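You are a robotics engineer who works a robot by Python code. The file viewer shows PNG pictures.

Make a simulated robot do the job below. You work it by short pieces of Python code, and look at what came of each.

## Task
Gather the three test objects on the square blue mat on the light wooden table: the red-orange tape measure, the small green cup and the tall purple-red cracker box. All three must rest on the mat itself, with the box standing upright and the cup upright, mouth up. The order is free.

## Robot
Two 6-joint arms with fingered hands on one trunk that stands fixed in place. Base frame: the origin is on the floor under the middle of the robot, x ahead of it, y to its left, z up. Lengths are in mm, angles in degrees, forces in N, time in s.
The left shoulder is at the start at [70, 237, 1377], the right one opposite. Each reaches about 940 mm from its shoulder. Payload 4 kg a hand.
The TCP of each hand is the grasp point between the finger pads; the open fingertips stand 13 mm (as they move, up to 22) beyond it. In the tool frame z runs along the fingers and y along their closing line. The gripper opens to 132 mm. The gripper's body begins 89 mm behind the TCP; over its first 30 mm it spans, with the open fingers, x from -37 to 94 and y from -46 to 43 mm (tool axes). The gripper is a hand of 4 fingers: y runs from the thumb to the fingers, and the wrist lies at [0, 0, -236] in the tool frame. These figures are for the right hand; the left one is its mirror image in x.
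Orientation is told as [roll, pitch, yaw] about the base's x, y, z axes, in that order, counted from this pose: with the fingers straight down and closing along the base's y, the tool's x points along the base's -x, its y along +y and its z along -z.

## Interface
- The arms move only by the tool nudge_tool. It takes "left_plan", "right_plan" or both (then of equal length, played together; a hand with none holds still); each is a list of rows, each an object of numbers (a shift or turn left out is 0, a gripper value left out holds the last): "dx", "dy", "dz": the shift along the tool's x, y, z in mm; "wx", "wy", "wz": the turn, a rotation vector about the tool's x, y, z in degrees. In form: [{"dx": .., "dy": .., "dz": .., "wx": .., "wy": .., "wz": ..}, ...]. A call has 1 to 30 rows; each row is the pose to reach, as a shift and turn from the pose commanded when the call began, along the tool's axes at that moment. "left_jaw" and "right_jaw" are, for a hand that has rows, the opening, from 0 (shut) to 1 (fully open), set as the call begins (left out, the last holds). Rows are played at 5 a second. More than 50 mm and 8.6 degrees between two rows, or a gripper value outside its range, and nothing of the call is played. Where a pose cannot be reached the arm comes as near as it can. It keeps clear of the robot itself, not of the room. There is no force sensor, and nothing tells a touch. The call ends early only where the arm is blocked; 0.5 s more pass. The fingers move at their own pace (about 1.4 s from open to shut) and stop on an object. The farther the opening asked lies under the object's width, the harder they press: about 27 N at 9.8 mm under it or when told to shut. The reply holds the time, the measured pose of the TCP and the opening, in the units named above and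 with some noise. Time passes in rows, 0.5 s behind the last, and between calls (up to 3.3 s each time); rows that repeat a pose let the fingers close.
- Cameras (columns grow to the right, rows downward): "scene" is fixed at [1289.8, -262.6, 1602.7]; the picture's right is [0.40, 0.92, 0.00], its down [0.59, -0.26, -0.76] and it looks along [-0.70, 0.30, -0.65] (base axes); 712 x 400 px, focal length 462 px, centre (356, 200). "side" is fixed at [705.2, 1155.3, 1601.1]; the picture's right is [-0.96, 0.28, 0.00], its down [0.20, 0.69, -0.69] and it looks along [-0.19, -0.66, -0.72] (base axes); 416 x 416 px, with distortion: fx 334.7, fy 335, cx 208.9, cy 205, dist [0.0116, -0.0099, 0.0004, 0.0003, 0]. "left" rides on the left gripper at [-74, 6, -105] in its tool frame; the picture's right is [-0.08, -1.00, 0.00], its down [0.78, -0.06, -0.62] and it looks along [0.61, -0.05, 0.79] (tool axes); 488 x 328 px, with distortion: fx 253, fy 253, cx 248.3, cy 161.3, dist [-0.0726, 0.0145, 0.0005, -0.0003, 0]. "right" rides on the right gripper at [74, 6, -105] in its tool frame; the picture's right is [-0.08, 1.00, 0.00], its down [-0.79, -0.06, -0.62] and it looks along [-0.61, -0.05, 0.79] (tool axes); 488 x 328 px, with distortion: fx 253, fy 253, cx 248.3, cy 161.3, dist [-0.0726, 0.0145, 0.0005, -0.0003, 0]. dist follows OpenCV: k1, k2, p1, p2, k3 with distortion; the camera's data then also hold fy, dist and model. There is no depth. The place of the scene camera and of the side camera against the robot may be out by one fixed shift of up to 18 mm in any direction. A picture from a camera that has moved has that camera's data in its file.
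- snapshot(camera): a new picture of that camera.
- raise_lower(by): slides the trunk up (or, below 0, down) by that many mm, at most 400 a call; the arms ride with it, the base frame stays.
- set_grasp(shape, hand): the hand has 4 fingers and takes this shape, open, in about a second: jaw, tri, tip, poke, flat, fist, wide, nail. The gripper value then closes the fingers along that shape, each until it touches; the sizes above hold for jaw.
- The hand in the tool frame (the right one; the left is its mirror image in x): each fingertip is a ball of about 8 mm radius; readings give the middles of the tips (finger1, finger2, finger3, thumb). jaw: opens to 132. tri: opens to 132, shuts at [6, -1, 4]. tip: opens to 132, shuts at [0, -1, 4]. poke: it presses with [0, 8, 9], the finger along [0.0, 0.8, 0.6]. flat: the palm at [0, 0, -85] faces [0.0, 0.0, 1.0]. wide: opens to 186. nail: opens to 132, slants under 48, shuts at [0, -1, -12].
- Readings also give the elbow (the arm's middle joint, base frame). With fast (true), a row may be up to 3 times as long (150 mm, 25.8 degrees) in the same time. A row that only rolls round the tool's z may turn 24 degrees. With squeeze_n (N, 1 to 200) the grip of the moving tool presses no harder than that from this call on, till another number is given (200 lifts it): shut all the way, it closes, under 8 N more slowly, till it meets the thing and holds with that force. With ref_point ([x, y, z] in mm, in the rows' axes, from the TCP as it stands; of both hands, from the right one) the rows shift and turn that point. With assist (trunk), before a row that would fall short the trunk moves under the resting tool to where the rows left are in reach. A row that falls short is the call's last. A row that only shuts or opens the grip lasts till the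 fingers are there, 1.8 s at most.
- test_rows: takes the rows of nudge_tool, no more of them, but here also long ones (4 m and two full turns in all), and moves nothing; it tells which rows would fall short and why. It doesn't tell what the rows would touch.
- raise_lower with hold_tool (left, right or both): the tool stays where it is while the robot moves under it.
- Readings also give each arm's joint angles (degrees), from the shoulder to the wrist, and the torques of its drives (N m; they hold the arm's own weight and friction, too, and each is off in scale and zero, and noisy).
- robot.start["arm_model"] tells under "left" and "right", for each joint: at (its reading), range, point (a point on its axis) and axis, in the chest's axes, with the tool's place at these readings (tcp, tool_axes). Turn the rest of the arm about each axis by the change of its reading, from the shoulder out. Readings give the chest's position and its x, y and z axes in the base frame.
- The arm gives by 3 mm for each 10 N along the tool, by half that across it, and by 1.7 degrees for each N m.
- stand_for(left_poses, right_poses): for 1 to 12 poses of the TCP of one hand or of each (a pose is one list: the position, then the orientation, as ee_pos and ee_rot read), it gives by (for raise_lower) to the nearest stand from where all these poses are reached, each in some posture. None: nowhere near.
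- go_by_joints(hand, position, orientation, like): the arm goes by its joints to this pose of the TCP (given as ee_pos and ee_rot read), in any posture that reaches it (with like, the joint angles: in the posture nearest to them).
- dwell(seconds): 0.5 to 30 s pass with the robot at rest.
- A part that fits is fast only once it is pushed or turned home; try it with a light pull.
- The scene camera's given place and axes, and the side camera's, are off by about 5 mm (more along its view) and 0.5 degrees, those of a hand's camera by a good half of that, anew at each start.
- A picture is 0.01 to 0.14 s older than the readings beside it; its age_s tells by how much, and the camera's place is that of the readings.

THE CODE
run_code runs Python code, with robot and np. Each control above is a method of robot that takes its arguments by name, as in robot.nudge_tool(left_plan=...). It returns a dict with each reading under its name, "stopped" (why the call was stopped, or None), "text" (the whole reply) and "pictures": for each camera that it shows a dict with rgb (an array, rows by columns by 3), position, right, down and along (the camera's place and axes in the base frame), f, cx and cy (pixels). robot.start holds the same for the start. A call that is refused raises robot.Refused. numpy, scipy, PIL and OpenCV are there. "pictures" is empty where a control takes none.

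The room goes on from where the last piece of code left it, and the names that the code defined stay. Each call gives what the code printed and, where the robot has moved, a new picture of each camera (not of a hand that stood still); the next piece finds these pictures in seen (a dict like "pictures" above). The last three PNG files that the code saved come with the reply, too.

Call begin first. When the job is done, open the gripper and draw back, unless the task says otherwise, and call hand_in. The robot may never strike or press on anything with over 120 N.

Request:
begin()

```text
The code runs in /workdir/runs/start0.
time: 0.0
left_ee_pos: [353.6, 407.2, 994.4]
left_ee_rot: [-0.1, 0.1, -0.1]
left_gripper_width: 131.9
left_shape: jaw
left_fingertips: [[-23.8, 73.8, 5.3], [-0.1, 74.2, 4.7], [23.5, 74.1, 4.9], [-0.6, -76.2, 4.5]]
left_joint angles: [-25.7, 87.2, 0.0, 128.3, 71.5, -71.8, 130.6]
left_joint torques: [7.07, 14.11, 0.17, 1.52, -0.11, -0.12, 0.0]
left_elbow: [89.1, 595.6, 1347.8]
right_ee_pos: [660.8, -451.8, 972.0]
right_ee_rot: [0.1, 0.1, 0.0]
right_gripper_width: 131.8
right_shape: jaw
right_fingertips: [[23.0, 74.0, 5.3], [0.0, 73.8, 4.9], [-23.4, 74.2, 5.0], [-0.4, -75.1, 4.3]]
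right_joint angles: [45.7, 21.8, 0.0, 54.6, 15.3, -102.0, -102.7]
right_joint torques: [22.33, 6.64, -1.95, 7.43, 0.1, 0.23, 0.02]
right_elbow: [330.3, -366.4, 1168.0]
trunk travel left (down, up): [-860.0, 80.0]
chest position: [-0.4, 0.2, 1376.8]
chest axes: [[1.0, 0.0, -0.0003], [0.0, 1.0, -0.0001], [0.0003, 0.0001, 1.0]]
at 0 s; pictures: scene, right, left, side
```

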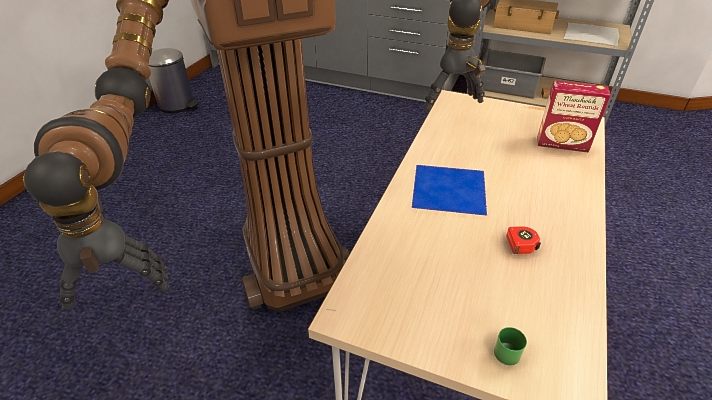

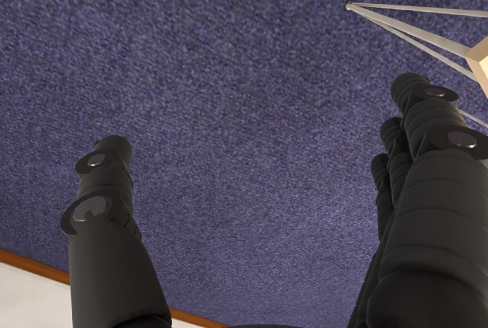

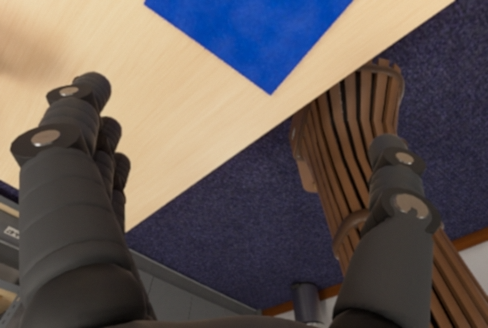

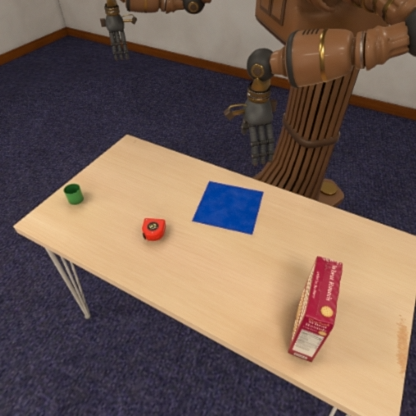

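```python
import numpy as np, cv2
from PIL import Image
S=robot.start
print(S.keys())
for k,v in S['pictures'].items():
    print(k,{a:(b if a!='rgb' else b.shape) for a,b in v.items()})
print(S['arm_model'])
def up(p,name,s=3,crop=None):
    im=Image.fromarray(np.asarray(p['rgb']).astype(np.uint8))
    if crop: im=im.crop(crop)
    im=im.resize((int(im.width*s),int(im.height*s)),Image.LANCZOS); im.save(name)
up(S['pictures']['scene'],'a.png',3,(300,50,640,400))
up(S['pictures']['side'],'b.png',3)
```

```text
dict_keys(['stopped', 'text', 'time', 'left_ee_pos', 'left_ee_rot', 'left_gripper_width', 'left_shape', 'left_fingertips', 'left_joint angles', 'left_joint torques', 'left_elbow', 'right_ee_pos', 'right_ee_rot', 'right_gripper_width', 'right_shape', 'right_fingertips', 'right_joint angles', 'right_joint torques', 'right_elbow', 'trunk travel left (down, up)', 'chest position', 'chest axes', 'pictures', 'arm_model'])
scene {'position': array([1289.8, -262.6, 1602.7]), 'right': array([0.3967, 0.9179, 0.    ]), 'down': array([ 0.5931, -0.2564, -0.7632]), 'along': array([-0.7006,  0.3028, -0.6462]), 'f': 462.3, 'cx': 356.0, 'cy': 200.0, 'age_s': 0.069, 'rgb': (400, 712, 3)}
right {'position': array([ 586.9, -445.5, 1077.6]), 'right': array([ 0.0776,  0.997 , -0.0017]), 'down': array([ 0.7853, -0.0601,  0.6162]), 'along': array([ 0.6142, -0.0492, -0.7876]), 'f': 253.0, 'cx': 248.3, 'cy': 161.3, 'fy': 253.0, 'dist': array([-0.0726,  0.0145,  0.0005, -0.0003,  0.    ]), 'model': 'radial', 'age_s': 0.089, 'rgb': (328, 488, 3)}
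left {'position': array([ 429.1,  412.5, 1100.8]), 'right': array([ 7.560e-02, -9.971e-01, -6.000e-04]), 'down': array([-0.7832, -0.0597,  0.6189]), 'along': array([-0.6172, -0.0464, -0.7855]), 'f': 253.0, 'cx': 248.3, 'cy': 161.3, 'fy': 253.0, 'dist': array([-0.0726,  0.0145,  0.0005, -0.0003,  0.    ]), 'model': 'radial', 'age_s': 0.069, 'rgb': (328, 488, 3)}
side {'position': array([ 705.2, 1155.3, 1601.1]), 'right': array([-0.9604,  0.2787,  0.    ]), 'down': array([ 0.2012,  0.6934, -0.6919]), 'along': array([-0.1928, -0.6645, -0.722 ]), 'f': 334.7, 'cx': 208.9, 'cy': 205.0, 'fy': 335.0, 'dist': array([ 0.0116, -0.0099,  0.0004,  0.0003,  0.    ]), 'model': 'radial', 'age_s': 0.086, 'rgb': (416, 416, 3)}
{'left': {'at': [-25.67, 87.16, 0.0, 128.31, 71.49, -71.83, 130.55], 'range': [[-66.0, 170.0], [-23.0, 147.0], [0.0, 0.0], [2.0, 144.0], [-164.0, 164.0], [-115.0, 115.0], [-172.0, 172.0]], 'point': [[69.6, 163.7, 0.3], [69.6, 236.6, 0.3], [67.3, 344.0, -4.5], [90.1, 594.6, -29.2], [185.8, 551.4, -72.8], [353.2, 407.6, -145.3], [353.1, 407.5, -200.3]], 'axis': [[0.0, -1.0, -0.0001], [0.9015, 0.0, -0.4329], [0.0, 0.0, 0.0], [-0.4324, -0.0495, -0.9003], [-0.7206, 0.6192, 0.312], [-0.6512, -0.7589, 0.0019], [0.0013, 0.0014, 1.0]], 'slides': [False, False, False, False, False, False, False], 'tcp': [352.9, 407.3, -381.6], 'tool_axes': [[-1.0, 0.0015, 0.0013], [0.0015, 1.0, -0.0014], [-0.0013, -0.0014, -1.0]]}, 'right': {'at': [45.74, 21.75, 0.0, 54.63, 15.32, -102.05, -102.68], 'range': [[-66.0, 170.0], [-23.0, 147.0], [0.0, 0.0], [2.0, 144.0], [-164.0, 164.0], [-115.0, 115.0], [-172.0, 172.0]], 'point': [[69.6, -163.9, 0.3], [69.6, -236.8, 0.3], [141.1, -276.6, -69.4], [329.9, -369.6, -209.6], [438.5, -402.5, -216.2], [660.1, -452.3, -167.7], [660.1, -452.3, -222.7]], 'axis':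 [[0.0, -1.0, -0.0001], [-0.6977, 0.0, -0.7164], [0.0, 0.0, 0.0], [-0.2655, -0.9288, 0.2585], [0.9541, -0.2145, 0.209], [-0.2194, -0.9756, 0.0001], [0.0003, -0.0002, -1.0]], 'slides': [False, False, False, False, False, False, False], 'tcp': [660.2, -452.4, -404.1], 'tool_axes': [[-1.0, -0.0001, -0.0003], [-0.0001, 1.0, -0.0002], [0.0003, -0.0002, -1.0]]}}
at 0 s; pictures: a.png, b.png
```

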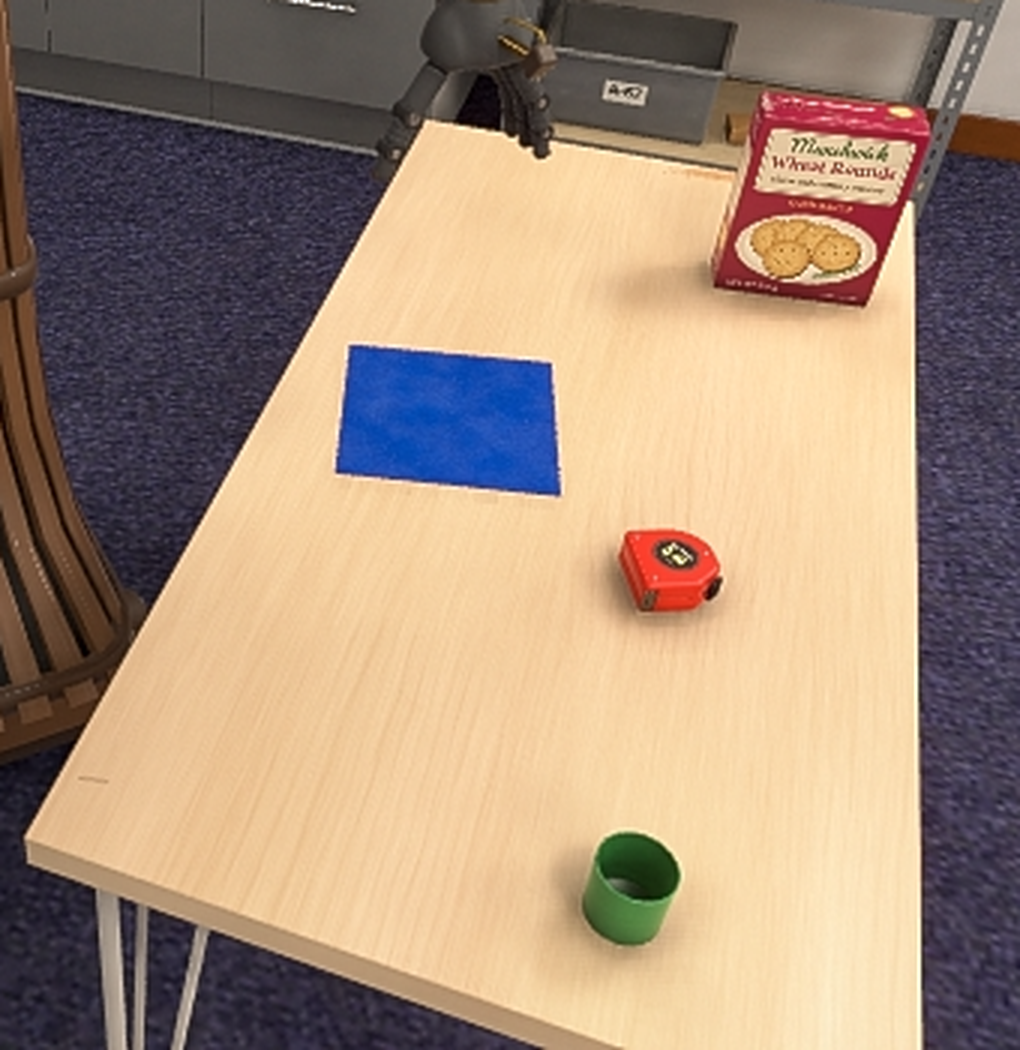

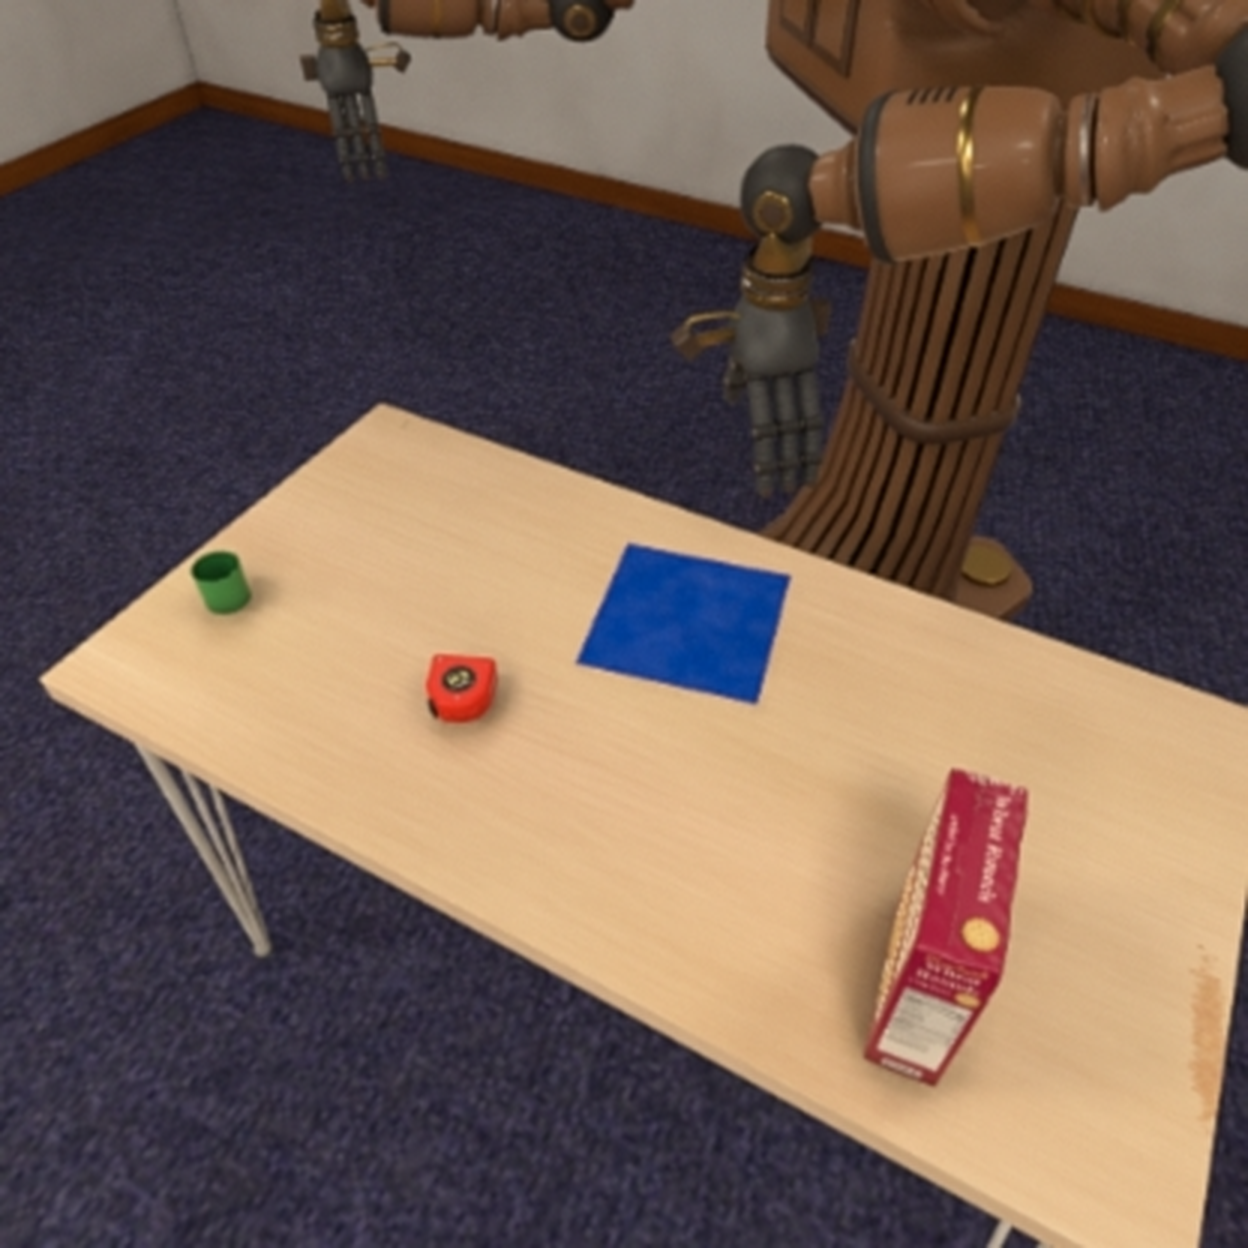

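```python
def ray(p,u,v):
    fx=p['f'];fy=p.get('fy',fx)
    K=np.array([[fx,0,p['cx']],[0,fy,p['cy']],[0,0,1.]])
    d=np.array(p.get('dist',np.zeros(5)),float)
    n=cv2.undistortPoints(np.array([[[u,v]]],float),K,d)[0,0]
    r=n[0]*np.array(p['right'])+n[1]*np.array(p['down'])+np.array(p['along'])
    return np.array(p['position'],float),r/np.linalg.norm(r)
def proj(p,X):
    X=np.atleast_2d(X)-p['position']
    c=np.stack([X@p['right'],X@p['down'],X@p['along']],1)
    fx=p['f'];fy=p.get('fy',fx)
    K=np.array([[fx,0,p['cx']],[0,fy,p['cy']],[0,0,1.]])
    d=np.array(p.get('dist',np.zeros(5)),float)
    return cv2.projectPoints(c,np.zeros(3),np.zeros(3),K,d)[0][:,0]
def tri(*rs):
    A=np.zeros((3,3));b=np.zeros(3)
    for o,d in rs:
        M=np.eye(3)-np.outer(d,d);A+=M;b+=M@o
    X=np.linalg.solve(A,b)
    return X.round(1),[round(float(np.linalg.norm(np.cross(X-o,d))),1) for o,d in rs]
def onz(p,u,v,z):
    o,d=ray(p,u,v);return (o+d*(z-o[2])/d[2]).round(1)
P0=S['pictures'];sc=P0['scene'];sd=P0['side']
a=lambda u,v:ray(sc,300+u/3-.5,50+v/3-.5)
b=lambda u,v:ray(sd,u/3-.5,v/3-.5)
for n,A,B in [('m1',(350,346),(790,576)),('m2',(551,363),(757,703)),('m3',(560,495),(577,662)),('m4',(336,472),(628,544)),
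 ('tabcorner',(26,837),(383,404)),('cuptop',(638,866),(215,567)),('tape',(676,553),(458,679)),('boxlogo',(901,112),(981,934)),
 ('boxtop f1',(759,109),(951,771)),('boxtop f2',(929,128),(917,948)),('boxtop b1',(763,93),(1027,790)),('boxtop b2',(927,107),(1001,968)),('boxbot f2',(866,306),(866,1056))]:
    print(n,tri(a(*A),b(*B)))
print(tri(a(350,346),b(790,576),ray(P0['left'],271,94)))
```

```text
m1 (array([280.5, 374.2, 756.8]), [7.5, 7.5])
m2 (array([390.5, 546.7, 758.3]), [7.4, 7.4])
m3 (array([561.2, 435.5, 757.2]), [7.6, 7.6])
m4 (array([451.7, 264.1, 756.9]), [7.1, 7.1])
tabcorner (array([ 710.3, -129.5,  753.9]), [8.0, 8.0])
cuptop (array([931. , 222.6, 809.3]), [5.6, 5.6])
tape (array([691.8, 452. , 792.1]), [5.8, 5.8])
boxlogo (array([395.8, 922.3, 964.2]), [6.1, 6.1])
boxtop f1 (array([342.5, 793.9, 963.1]), [0.5, 0.5])
boxtop f2 (array([438.6, 917.9, 964.8]), [2.8, 2.8])
boxtop b1 (array([303.2, 829.1, 962.3]), [6.3, 6.3])
boxtop b2 (array([399.7, 949.3, 967.9]), [8.4, 8.4])
boxbot f2 (array([440.8, 915.6, 760.2]), [8.3, 8.3])
(array([282.1, 372. , 756.9]), [7.3, 8.3, 3.7])
at 0 s; pictures: none, as the robot has not moved
```

```python
from scipy.spatial.transform import Rotation as Rot, Slerp
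R0=np.diag([-1.,1,-1])
def RM(rpy): return Rot.from_euler('xyz',rpy,degrees=True).as_matrix()@R0
def RPY(R): return Rot.from_matrix(R@R0.T).as_euler('xyz',degrees=True)
last=S
cmd={'p':np.array(S['left_ee_pos'],float),'R':RM(S['left_ee_rot'])}
def show(r):
    print('t',r['time'],'stop',r['stopped'],'pos',r['left_ee_pos'],'rot',r['left_ee_rot'],'w',r['left_gripper_width'],'\n  q',r['left_joint angles'],'elb',r['left_elbow'],'chest',r['chest position'],'\n  tq',r['left_joint torques'])
def sync(r):
    global last
    last=r;cmd['p']=np.array(r['left_ee_pos'],float);cmd['R']=RM(r['left_ee_rot'])
def mkrows(wps,step=30,ang=6,ease=True):
    p0,Rc=cmd['p'],cmd['R'];p,R=p0,Rc;rows=[]
    for pos,rpy in wps:
        pos=np.array(pos,float);Rn=RM(rpy) if rpy is not None else R
        rv=Rot.from_matrix(R.T@Rn).as_rotvec()
        k=1.5 if ease else 1
        n=max(1,int(np.ceil(k*max(np.linalg.norm(pos-p)/step,np.degrees(np.linalg.norm(rv))/ang))))
        for i in range(1,n+1):
            s=i/n
            if ease: s=3*s*s-2*s**3
            rows.append((p+(pos-p)*s,R@Rot.from_rotvec(rv*s).as_matrix()))
        p,R=pos,Rn
    return rows
def rel(rows):
    out=[]
    for p,R in rows:
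        d=cmd['R'].T@(p-cmd['p']);w=np.degrees(Rot.from_matrix(cmd['R'].T@R).as_rotvec())
        out.append(dict(dx=float(d[0]),dy=float(d[1]),dz=float(d[2]),wx=float(w[0]),wy=float(w[1]),wz=float(w[2])))
    return out
def test(wps):
    rows=[(np.array(p,float),RM(r)) for p,r in wps]
    r=robot.test_rows(left_plan=rel(rows));print(r['text']);return r
def go(wps,step=40,ang=7,jaw=None,ease=True,**kw):
    global last
    rows=mkrows(wps,step,ang,ease)
    while rows:
        ch,rows=rows[:30],rows[30:]
        if jaw is not None: kw['left_jaw']=jaw
        r=robot.nudge_tool(left_plan=rel(ch),**kw);last=r
        cmd['p'],cmd['R']=ch[-1]
        e=np.linalg.norm(np.array(r['left_ee_pos'])-cmd['p'])
        if r['stopped'] or e>8:
            print('!!',r['text']);sync(r);break
    show(r);return r
def grip(j,n=3,**kw):
    global last
    r=robot.nudge_tool(left_plan=[{}]*n if False else [dict(dx=0.)]*n,left_jaw=j,**kw);last=r;show(r);return r
for n,pose in [('cup55',[931,222,790,0,-55,0]),('cup60',[931,222,790,0,-60,0]),('cup50',[931,222,790,0,-50,0]),('tape0',[692,452,775,0,0,20]),('tape20',[692,452,775,0,-20,20]),('box',[371,872,930,0,-20,52]),('box0',[371,872,930,0,0,52]),('box30',[371,872,930,0,-30,52])]:
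    print(n,robot.stand_for(left_poses=[pose])['text'])
test([((430,405,950),(0,-30,0))])
```

```text
cup55 by: None
cup60 by: -400.0
cup50 by: None
tape0 by: -300.0
tape20 by: -300.0
box by: 0.0
box0 by: None
box30 by: 0.0
left hand would fall short: row 1 (row 1: the arm can't take that pose from this posture; short by 82.0 mm and 29.0 degrees; another posture of the arm reaches the last pose; with assist the robot looks for a place from which the rows are in reach)
left fingertips at the last pose, as now bent (base frame): [[452.0, 479.0, 958.0], [432.0, 479.0, 947.0], [412.0, 479.0, 935.0], [432.0, 329.0, 947.0]]
at 0 s; pictures: scene, side
```

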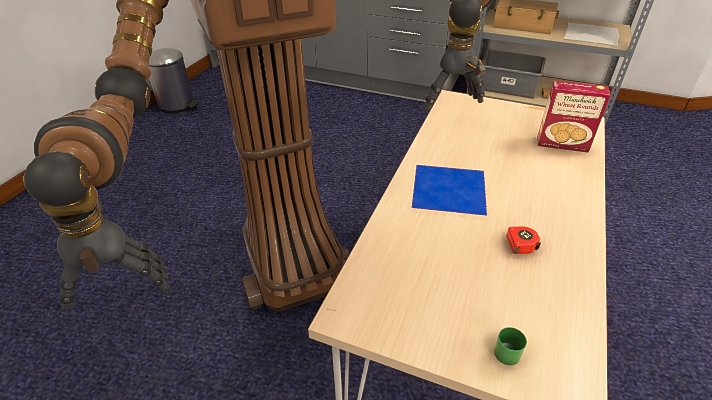

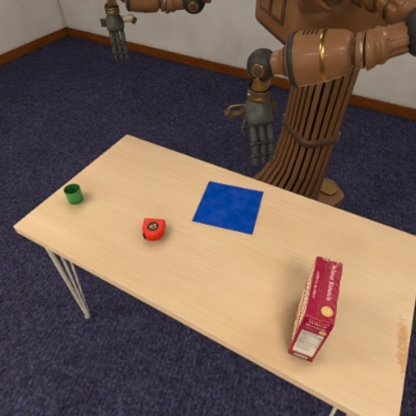

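```python
from scipy.optimize import least_squares
AM=S['arm_model']['left']
at=np.array(AM['at']);rg=np.array(AM['range']);pt=np.array(AM['point']);ax=np.array(AM['axis'])
TA=np.array(AM['tool_axes']).T
def fk(q,h=1376.8):
    R=np.eye(3);t=np.zeros(3);pts=[]
    for i in range(7):
        pts.append(R@pt[i]+t)
        if i==2: continue
        Ri=Rot.from_rotvec(ax[i]/np.linalg.norm(ax[i])*np.radians(q[i]-at[i])).as_matrix()
        t=t+R@(pt[i]-Ri@pt[i]);R=R@Ri
    o=np.array([0,0,h])
    return R@np.array(AM['tcp'])+t+o,R@TA,np.array(pts)+o
idx=[0,1,3,4,5,6]
def ik(p,R,h,q0):
    def full(x):
        q=np.zeros(7);q[idx]=x;return q
    def f(x):
        P,Q,_=fk(full(x),h)
        return np.r_[P-p,200*Rot.from_matrix(Q.T@R).as_rotvec()]
    x0=np.clip(np.array(q0)[idx],rg[idx,0]+.01,rg[idx,1]-.01)
    s=least_squares(f,x0,bounds=(rg[idx,0],rg[idx,1]),max_nfev=60)
    return full(s.x),np.linalg.norm(s.fun)
rng=np.random.default_rng(0)
def allik(p,rpy,h,n=25):
    out=[]
    for i in range(n):
        q,e=ik(np.array(p,float),RM(rpy),h,rng.uniform(rg[:,0],rg[:,1]))
        if e<1 and not any(np.abs(q-o).max()<3 for o in out): out.append(q)
    for q in out: print('   ',q.round(0),'elbow',fk(q,h)[2][3].round(0))
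    return out
import time;t0=time.time()
for n,p,r,h in [('start',S['left_ee_pos'],S['left_ee_rot'],1377),('cup',(931,222,790),(0,-60,0),977),('cup',(931,222,790),(0,-60,0),1050),('cup',(931,222,790),(0,-65,0),1100),('tape',(692,452,775),(0,0,20),1077),('tape',(692,452,775),(0,-25,20),1200),('box',(371,872,930),(0,-20,52),1377),('box',(371,872,930),(0,-20,52),1277),('matbox',(380,430,930),(0,-20,52),1377),('matcup',(480,400,790),(0,-60,0),1377),('matcup',(480,400,790),(0,-60,0),1200),('mattape',(450,340,775),(0,0,20),1200)]:
    print(n,p,r,h);allik(p,r,h)
print(time.time()-t0)
for u,v in [(26,837),(427,121),(912,200),(921,1049)]: print(onz(sc,300+u/3,50+v/3,757))
for u,v in [(383,404),(44,681),(1247,710),(1198,1247)]: print(onz(sd,u/3,v/3,757))
```

```text
start [353.6, 407.2, 994.4] [-0.1, 0.1, -0.1] 1377
    [ -24.   83.    0.  128. -110.   76.  -51.] elbow [  81.  593. 1326.]
    [-24.  83.   0. 128.  70. -76. 129.] elbow [  81.  593. 1326.]
    [-31.  97.   0. 128.  75. -62. 134.] elbow [ 118.  593. 1398.]
    [ -31.   97.    0.  128. -105.   62.  -46.] elbow [ 118.  593. 1398.]
cup (931, 222, 790) (0, -60, 0) 977
    [ 59.  -1.   0.  50.  -2. -50.  91.] elbow [394. 228. 822.]
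cup (931, 222, 790) (0, -60, 0) 1050
    [ 56.  -1.   0.  44.  -2. -40.  91.] elbow [385. 228. 877.]
cup (931, 222, 790) (0, -65, 0) 1100
    [ 53.  -1.   0.  39.  -3. -27.  92.] elbow [374. 228. 909.]
tape (692, 452, 775) (0, 0, 20) 1077
    [  58.   21.    0.   50.   11. -109.   96.] elbow [371. 364. 928.]
tape (692, 452, 775) (0, -25, 20) 1200
    [ 30.  22.   0.  74.  14. -81. 104.] elbow [264. 371. 929.]
box (371, 872, 930) (0, -20, 52) 1377
    [  -4.   70.    0.   48. -107.   54.  -76.] elbow [  92.  574. 1253.]
    [ -4.  70.   0.  48.  73. -54. 104.] elbow [  92.  574. 1253.]
box (371, 872, 930) (0, -20, 52) 1277
matbox (380, 430, 930) (0, -20, 52) 1377
    [ -61.  133.    0.  127.   33.  -43. -115.] elbow [ 299.  499. 1467.]
    [ -61.  133.    0.  127. -147.   43.   65.] elbow [ 299.  499. 1467.]
    [ -20.   47.    0.  127. -156.   92.  -13.] elbow [  14.  499. 1137.]
    [-20.  47.   0. 127.  24. -92. 167.] elbow [  14.  499. 1137.]
matcup (480, 400, 790) (0, -60, 0) 1377
    [-23.  25.   0.  90.  24.  -7.  91.] elbow [ -29.  388. 1066.]
    [ -23.   25.    0.   90. -156.    7.  -89.] elbow [ -29.  388. 1066.]
matcup (480, 400, 790) (0, -60, 0) 1200
    [-35.  54.   0. 122.  -9. -29. 151.] elbow [ -27.  526. 1009.]
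mattape (450, 340, 775) (0, 0, 20) 1200
14.423428535461426
[ 723.1 -127.5  757. ]
[-105.1  710.2  757. ]
[ 301.  1136.4  757. ]
[1091.3  335.8  757. ]
[ 702.2 -128.9  757. ]
[1119.3  296.6  757. ]
[-115.3  696.6  757. ]
[ 258.8 1102.3  757. ]
at 0 s; pictures: none, as the robot has not moved
```

```python
def chk(wps,h=None,q=None,start=None,verbose=False):
    h=h or last['chest position'][2];q=np.array(last['left_joint angles'] if q is None else q)
    sv=dict(cmd)
    if start: cmd['p']=np.array(start[0],float);cmd['R']=RM(start[1])
    for w in wps:
        rows=mkrows([w],30,5,False);mm=999;me=0;dq=0;ez=9999
        for p,R in rows:
            qn,e=ik(p,R,h,q);dq=max(dq,np.abs(qn-q).max());q=qn;me=max(me,e)
            mm=min(mm,np.minimum(q-rg[:,0],rg[:,1]-q)[idx].min());ez=min(ez,fk(q,h)[2][3][2])
        cmd['p'],cmd['R']=rows[-1]
        print(w,'q',q.round(0),'margin %.0f err %.1f dq %.0f elbowz %.0f'%(mm,me,dq,ez),fk(q,h)[2][3].round(0))
    cmd.update(sv);return q
chk([((520,400,1000),(0,0,0)),((620,400,980),(0,-20,0))])
test([((520,400,1000),(0,0,0)),((620,400,980),(0,-20,0))])
```

```text
((520, 400, 1000), (0, 0, 0)) q [  18.   32.    0.  101.   35. -115.   97.] margin 0 err 10.3 dq 26 elbowz 1098 [ 195.  426. 1098.]
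((620, 400, 980), (0, -20, 0)) q [ 21.  26.   0.  93.  26. -94.  91.] margin 2 err 0.0 dq 7 elbowz 1089 [ 216.  394. 1089.]
left hand would fall short: row 1, 2 (row 1: joint 2 at its end (1 is at the shoulder); short by 24.0 mm and 0.0 degrees; another posture of the arm reaches the last pose; with assist the robot looks for a place from which the rows are in reach)
left fingertips at the last pose, as now bent (base frame): [[643.0, 474.0, 984.0], [621.0, 474.0, 976.0], [600.0, 474.0, 968.0], [621.0, 324.0, 977.0]]
at 0 s; pictures: scene, side
```

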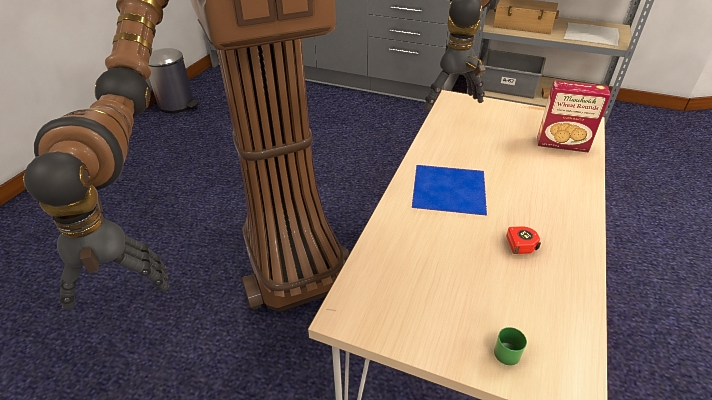

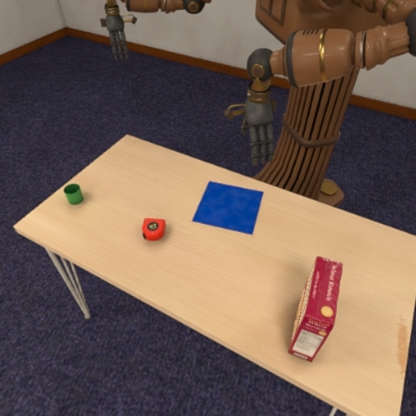

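```python
q,e=ik(np.array([560,400,960.]),RM((0,-20,0)),1377,[21,26,0,93,26,-94,91]);print(q,e)
for s in np.linspace(0,1,6): 
    P,R,pts=fk(np.array(last['left_joint angles'])*(1-s)+q*s);print(P.round(0),RPY(R).round(0))
r=robot.go_by_joints(hand='left',position=[560,400,960],orientation=[0,-20,0],like=[float(x) for x in q]);sync(r);show(r)
views={}
def snap(n,cam='left',s=2.5):
    p=robot.snapshot(camera=cam)['pictures'][cam];views[n]=p
    up(p,n+'.png',s);return p
snap('v1')
```

```text
[  9.71522954  31.97463612   0.         103.59709758  31.41245094
 -91.32606974  97.15986029] 3.0032613371476278e-12
[353. 407. 995.] [-0.  0. -0.]
[403. 430. 992.] [ 1. -8.  0.]
[446. 445. 986.] [  1. -14.   1.]
[485. 448. 977.] [  1. -17.   1.]
[522. 433. 967.] [  1. -19.   1.]
[560. 400. 960.] [  0. -20.   0.]
t 3.1 stop None pos [561.2, 400.5, 960.8] rot [0.3, -19.8, -0.3] w 132.0 
  q [9.9, 31.9, 0.0, 103.6, 31.2, -91.6, 96.9] elb [153.4, 425.7, 1084.6] chest [-0.2, -0.0, 1376.5] 
  tq [11.08, 9.63, -0.09, 6.44, -0.08, 0.22, -0.12]
at 3 s; pictures: scene, left, side, v1.png
```

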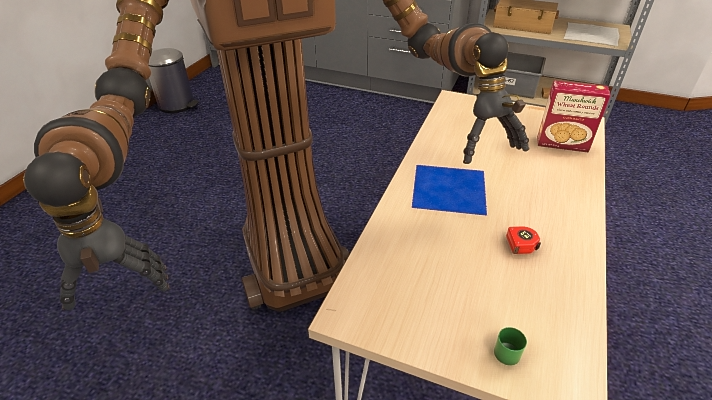

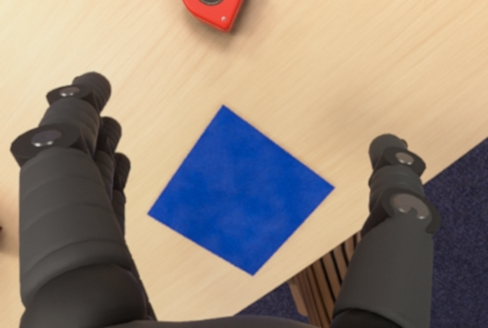

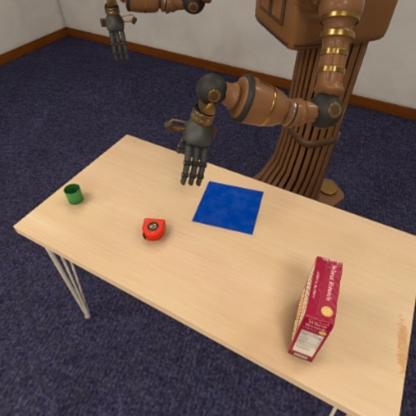

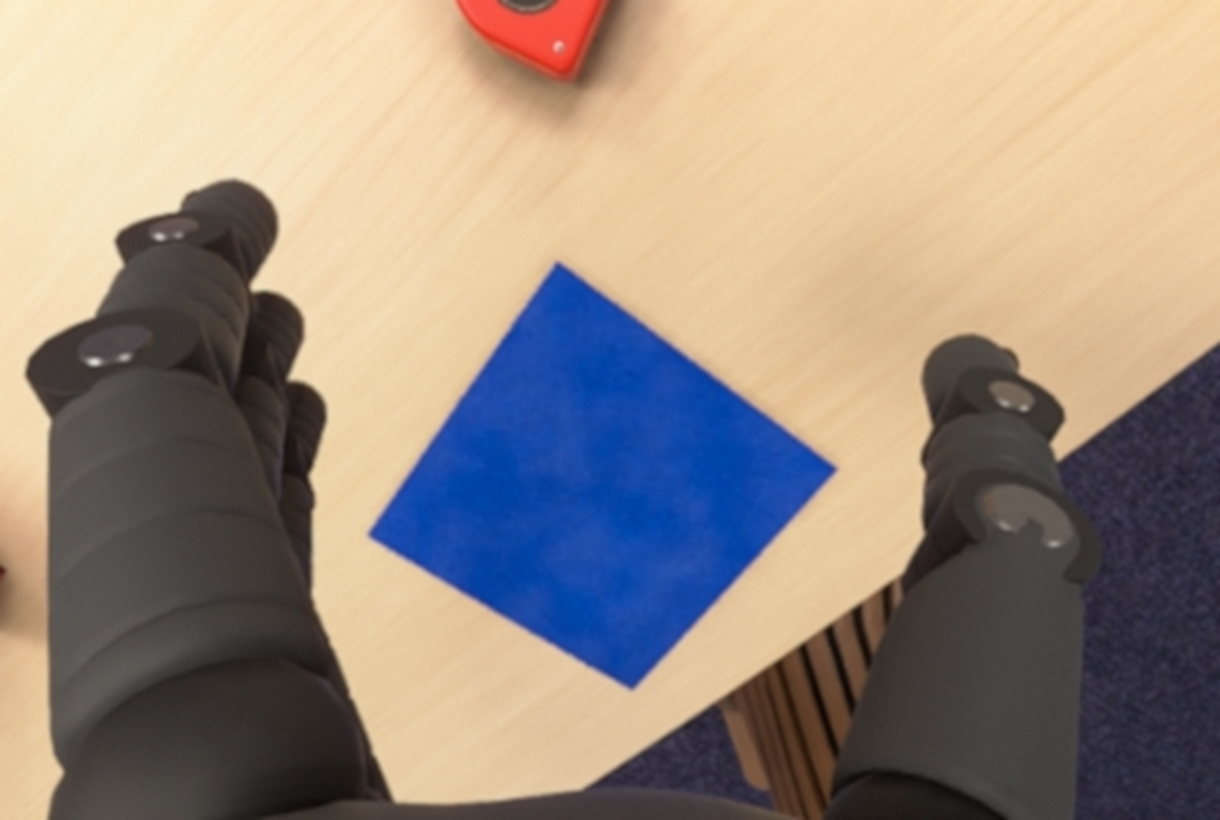

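```python
W=[((720,420,960),(0,-25,0))];chk(W)
go(W);snap('v2')
W=[((600,470,930),(0,-40,20))];chk(W)
go(W);snap('v3')
```

```text
((720, 420, 960), (0, -25, 0)) q [ 35.  21.   0.  68.  21. -79.  82.] margin 24 err 0.0 dq 7 elbowz 1082 [ 286.  365. 1119.]
t 4.7 stop None pos [720.9, 422.2, 959.7] rot [-0.1, -25.0, -0.1] w 132.0 
  q [34.8, 21.1, 0.0, 68.1, 21.3, -79.3, 82.0] elb [286.8, 365.8, 1121.3] chest [-0.5, 0.1, 1376.5] 
  tq [18.35, 6.9, 0.48, 7.93, -0.09, 0.47, -0.04]
((600, 470, 930), (0, -40, 20)) q [  3.  32.   0.  99.  16. -64. 117.] margin 38 err 0.0 dq 9 elbowz 1076 [ 116.  429. 1076.]
t 6.3 stop None pos [600.2, 468.9, 928.0] rot [-0.4, -40.2, 20.3] w 132.0 
  q [2.4, 32.5, 0.0, 98.9, 15.7, -63.4, 117.7] elb [112.9, 429.7, 1073.8] chest [-0.2, -0.0, 1376.5] 
  tq [10.81, 9.83, 0.07, 6.68, -0.38, 0.42, -0.08]
at 6 s; pictures: scene, left, side, v2.png, v3.png
```

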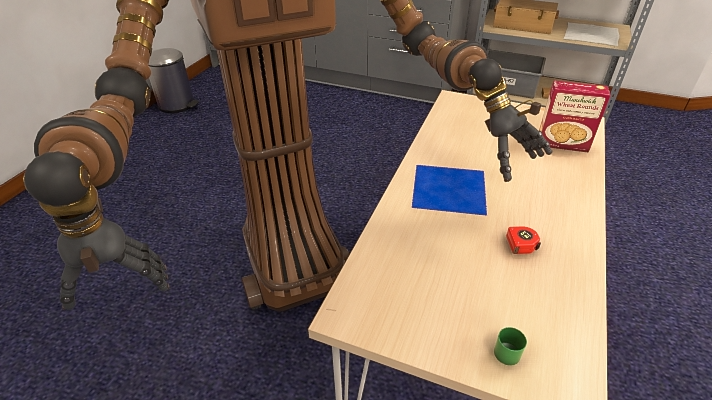

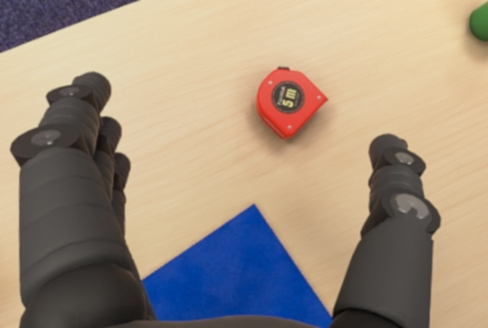

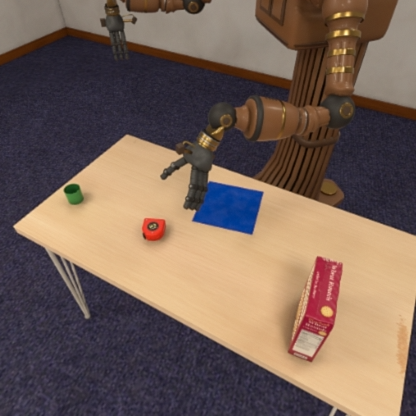

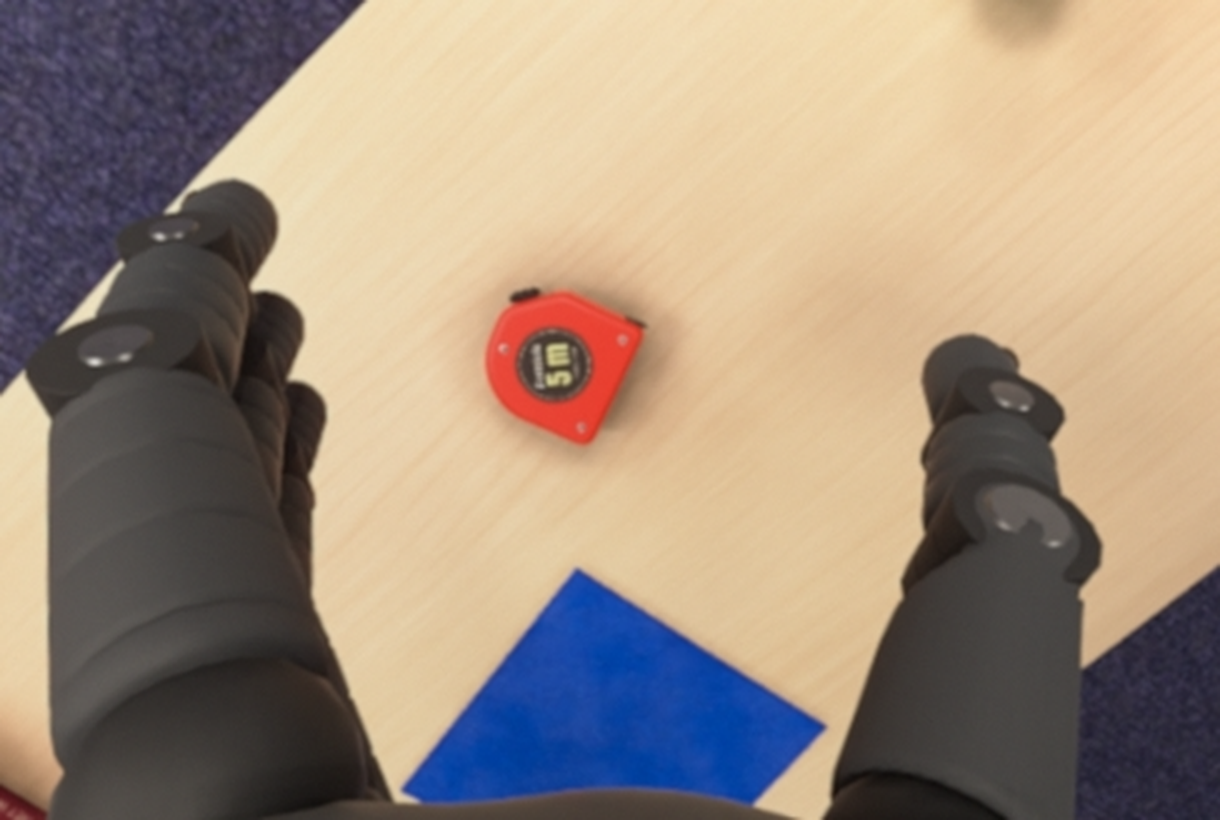

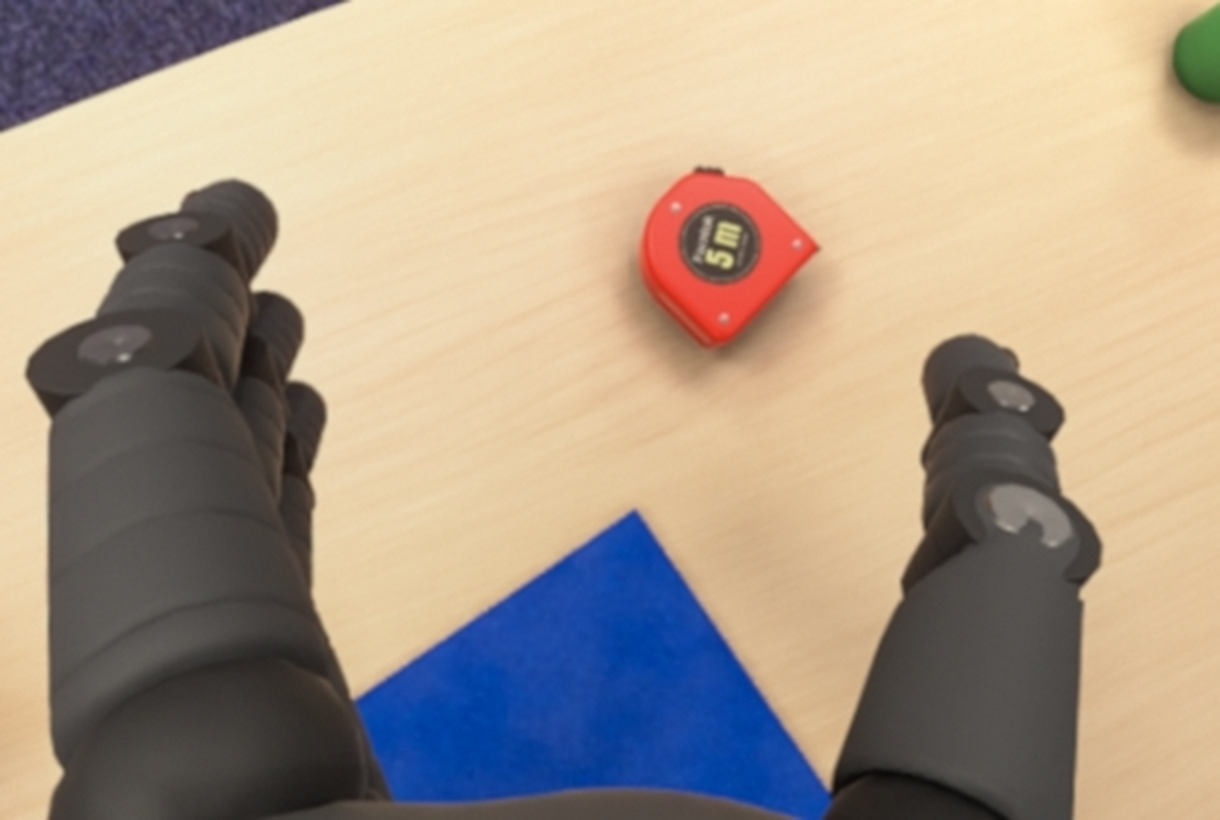

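```python
def V(n,u,v,s=2.5): return ray(views[n],u/s-.5,v/s-.5)
def Z(n,u,v,z,s=2.5): return onz(views[n],u/s-.5,v/s-.5,z)
print('m1',tri(V('v1',633,690),ray(P0['left'],271,94)))
print('m2',tri(V('v1',369,536),V('v2',402,792)))
print('m3',tri(V('v1',557,261),V('v2',577,568),V('v3',636,509)))
print('m4',tri(V('v1',837,468),V('v2',827,726)))
print('screw1',tri(V('v1',559,47),V('v2',582,428),V('v3',724,318)))
print('screw2',tri(V('v2',622,340),V('v3',797,243)))
print('screw3',tri(V('v2',503,348),V('v3',676,206)))
print('logo',tri(V('v2',555,365),V('v3',720,244)))
for z in (750,757):
  print([Z('v1',*uv,z) for uv in [(633,690),(369,536),(557,261),(837,468)]])
print([Z('v2',*uv,785) for uv in [(588,446),(644,330),(570,291),(525,291),(492,330),(486,365),(500,405),(535,428)]])
```

```text
m1 (array([276.7, 366.8, 739.1]), [0.1, 0.1])
m2 (array([388.6, 537.9, 743.1]), [0.4, 0.4])
m3 (array([558.7, 429.6, 737.7]), [0.9, 0.5, 0.9])
m4 (array([449.6, 256.9, 739.3]), [0.1, 0.1])
screw1 (array([656.7, 430.8, 773.3]), [0.7, 0.6, 1.0])
screw2 (array([703.1, 413.4, 773.7]), [0.6, 0.6])
screw3 (array([695.4, 472.1, 773.6]), [0.4, 0.4])
logo (array([688.1, 446.2, 771.7]), [0.6, 0.6])
[array([286.8, 368.2, 750. ]), array([392.9, 534.8, 750. ]), array([560.9, 428.6, 750. ]), array([454.1, 261.5, 750. ])]
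[array([293.3, 369. , 757. ]), array([397.1, 532. , 757. ]), array([561.6, 428.1, 757. ]), array([457.1, 264.6, 757. ])]
[array([650.4, 426.7, 785. ]), array([709.8, 403.1, 785. ]), array([726. , 439.3, 785. ]), array([724.7, 460.5, 785. ]), array([705.3, 475.5, 785. ]), array([688.3, 478. , 785. ]), array([668.8, 470.8, 785. ]), array([658.2, 453.3, 785. ])]
at 6 s; pictures: none, as the robot has not moved
```

```python
def tips(r): return np.array(r['left_ee_pos'])+np.array(r['left_fingertips'])@RM(r['left_ee_rot']).T
T=tips(last);print(T.round(1))
from PIL import ImageDraw
def overlay(p,X,name,crop,s=8,cols=None):
    im=Image.fromarray(np.asarray(p['rgb']).astype(np.uint8)).crop(crop);im=im.resize((int(im.width*s),int(im.height*s)),Image.LANCZOS);d=ImageDraw.Draw(im)
    for i,uv in enumerate(proj(p,np.array(X,float))):
        x,y=(uv[0]+.5-crop[0])*s,(uv[1]+.5-crop[1])*s;d.ellipse([x-3,y-3,x+3,y+3],fill=(cols[i] if cols else 'yellow'))
    im.save(name)
X=np.r_[T,T+[3,7,18]];c=['yellow']*4+['cyan']*4
overlay(seen['scene'],X,'a.png',(480,110,570,200),8,c)
overlay(seen['side'],X,'b.png',(145,140,235,230),8,c)
print([Z('v2',*uv,772) for uv in [(588,446),(644,330),(570,291),(525,291),(492,330),(486,365),(500,405),(535,428)]])
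```

```text
[[595.2 545.7 938.9]
 [577.7 539.7 924.1]
 [560.9 533.3 908.7]
 [629.5 398.5 925.4]]
[array([646.5, 426.7, 772. ]), array([708.4, 402.1, 772. ]), array([725.3, 439.9, 772. ]), array([723.9, 461.9, 772. ]), array([703.7, 477.6, 772. ]), array([685.9, 480.2, 772. ]), array([665.7, 472.7, 772. ]), array([654.5, 454.4, 772. ])]
at 6 s; pictures: a.png, b.png
```

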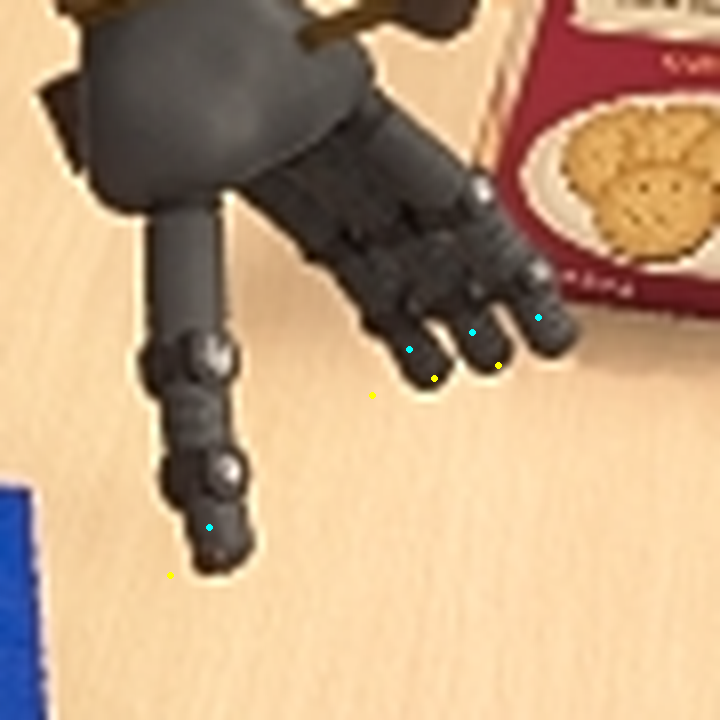

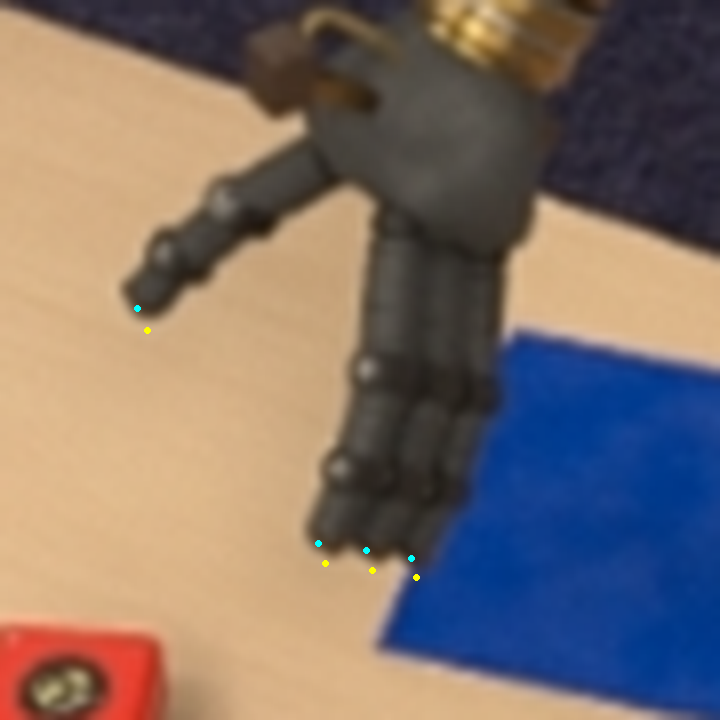

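```python
MC=np.array([418.,398.]);ea=np.array([np.cos(np.radians(57.4)),np.sin(np.radians(57.4))]);eb=np.array([ea[1],-ea[0]])
def mat(a,b): return MC+a*ea+b*eb
def tomat(p): d=np.array(p)[...,:2]-MC;return np.stack([d@ea,d@eb],-1).round(1)
print(mat(45,45),mat(-48,48),mat(0,-52))
for h in (1120,1150,1180,1210):
    print(h);chk([((686,439,860),(0,0,68)),((686,439,760),(0,0,68))],h=h,q=[40,20,0,50,10,-100,140],start=((686,439,861),(0,0,68)))
for h in (1250,1300,1377):
    print(h);chk([((480,412,830),(0,0,57)),((480,412,760),(0,0,57))],h=h,q=[10,20,0,90,10,-100,140],start=((480,412,831),(0,0,57)))
```

```text
[480.15504319 411.66567254] [432.57671738 331.70128726] [374.19247536 426.01608082]
1120
((686, 439, 860), (0, 0, 68)) q [  60.   20.    0.   54.   11. -115.  145.] margin 0 err 3.1 dq 20 elbowz 978 [375. 362. 978.]
((686, 439, 760), (0, 0, 68)) q [  53.   20.    0.   50.   12. -104.  145.] margin 2 err 0.0 dq 3 elbowz 941 [357. 357. 941.]
1150
((686, 439, 860), (0, 0, 68)) q [  57.   20.    0.   54.   12. -113.  145.] margin 2 err 0.0 dq 17 elbowz 993 [368. 361. 993.]
((686, 439, 760), (0, 0, 68)) q [  52.   19.    0.   47.   12. -100.  145.] margin 5 err 0.0 dq 3 elbowz 966 [355. 355. 966.]
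1180
((686, 439, 860), (0, 0, 68)) q [  55.   20.    0.   53.   12. -109.  145.] margin 6 err 0.0 dq 15 elbowz 1012 [ 363.  360. 1012.]
((686, 439, 760), (0, 0, 68)) q [ 51.  19.   0.  43.  12. -96. 144.] margin 9 err 0.0 dq 4 elbowz 993 [354. 352. 993.]
1210
((686, 439, 860), (0, 0, 68)) q [  53.   20.    0.   51.   12. -106.  145.] margin 9 err 0.0 dq 13 elbowz 1034 [ 359.  358. 1034.]
((686, 439, 760), (0, 0, 68)) q [ 52.  18.   0.  37.  11. -91. 144.] margin 13 err 0.0 dq 5 elbowz 1023 [ 356.  348. 1024.]
1250
((480, 412, 830), (0, 0, 57)) q [  10.   35.    0.  103.   37. -111.  155.] margin 4 err 0.0 dq 27 elbowz 966 [153. 440. 966.]
((480, 412, 760), (0, 0, 57)) q [   7.   30.    0.   96.   30. -103.  150.] margin 6 err 0.0 dq 3 elbowz 946 [141. 415. 946.]
1300
((480, 412, 830), (0, 0, 57)) q [   8.   31.    0.   99.   32. -105.  152.] margin 10 err 0.0 dq 22 elbowz 1001 [ 143.  423. 1001.]
((480, 412, 760), (0, 0, 57)) q [  7.  27.   0.  90.  27. -96. 147.] margin 13 err 0.0 dq 3 elbowz 986 [137. 398. 986.]
1377
((480, 412, 830), (0, 0, 57)) q [  7.  26.   0.  89.  26. -96. 146.] margin 19 err 0.0 dq 16 elbowz 1061 [ 137.  395. 1061.]
((480, 412, 760), (0, 0, 57)) q [  7.  22.   0.  77.  22. -85. 142.] margin 23 err 0.0 dq 4 elbowz 1052 [ 144.  372. 1052.]
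at 6 s; pictures: none, as the robot has not moved
```

```python
r=robot.raise_lower(by=-155,hold_tool='left');sync(r);show(r);print(r['right_ee_pos'])
W=[((686,439,850),(0,0,68))];chk(W);test(W)
```

```text
t 9.2 stop None pos [597.2, 468.1, 929.9] rot [-0.4, -40.2, 20.2] w 132.0 
  q [10.4, 45.2, 0.0, 112.8, 27.5, -82.6, 124.0] elb [146.4, 490.5, 980.3] chest [0.9, -0.2, 1222.1] 
  tq [11.05, 11.8, 0.14, 5.11, -0.53, 0.49, -0.04]
[661.4, -452.9, 819.0]
((686, 439, 850), (0, 0, 68)) q [  52.   20.    0.   49.   12. -103.  145.] margin 10 err 0.0 dq 8 elbowz 954 [ 356.  356. 1041.]
every row is in reach
left fingertips at the last pose, as now bent (base frame): [[627.0, 488.0, 844.0], [618.0, 467.0, 844.0], [610.0, 446.0, 844.0], [758.0, 411.0, 845.0]]
at 9 s; pictures: scene, right, side
```

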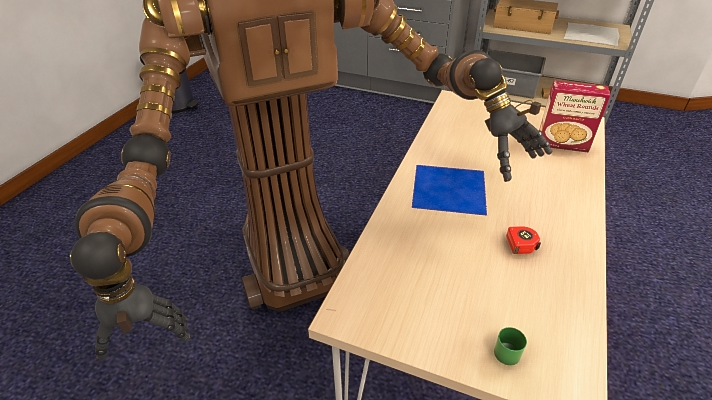

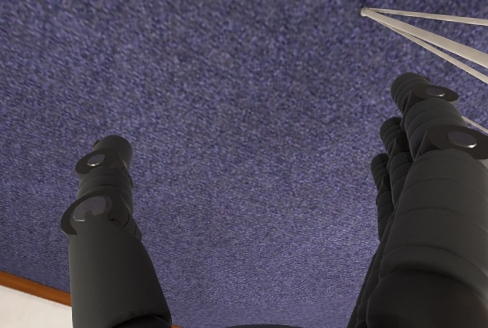

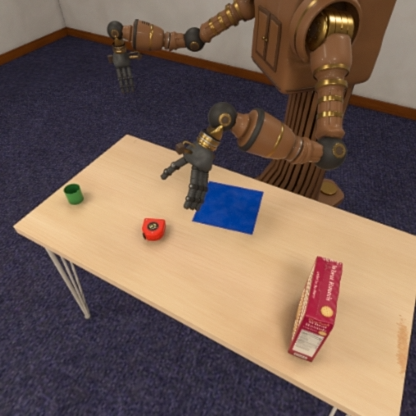

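```python
go([((686,439,830),(0,0,68))],step=30,ang=6);robot.dwell(seconds=0.5);snap('v4')
```

```text
t 12.7 stop None pos [686.3, 439.1, 829.5] rot [0.0, 0.2, 68.4] w 132.0 
  q [51.9, 19.2, 0.0, 46.4, 12.1, -99.8, 145.1] elb [357.5, 354.3, 1036.3] chest [1.1, -0.2, 1222.1] 
  tq [21.43, 4.6, 0.19, 8.08, -0.13, -0.16, -0.06]
at 13 s; pictures: scene, left, side, v4.png
```

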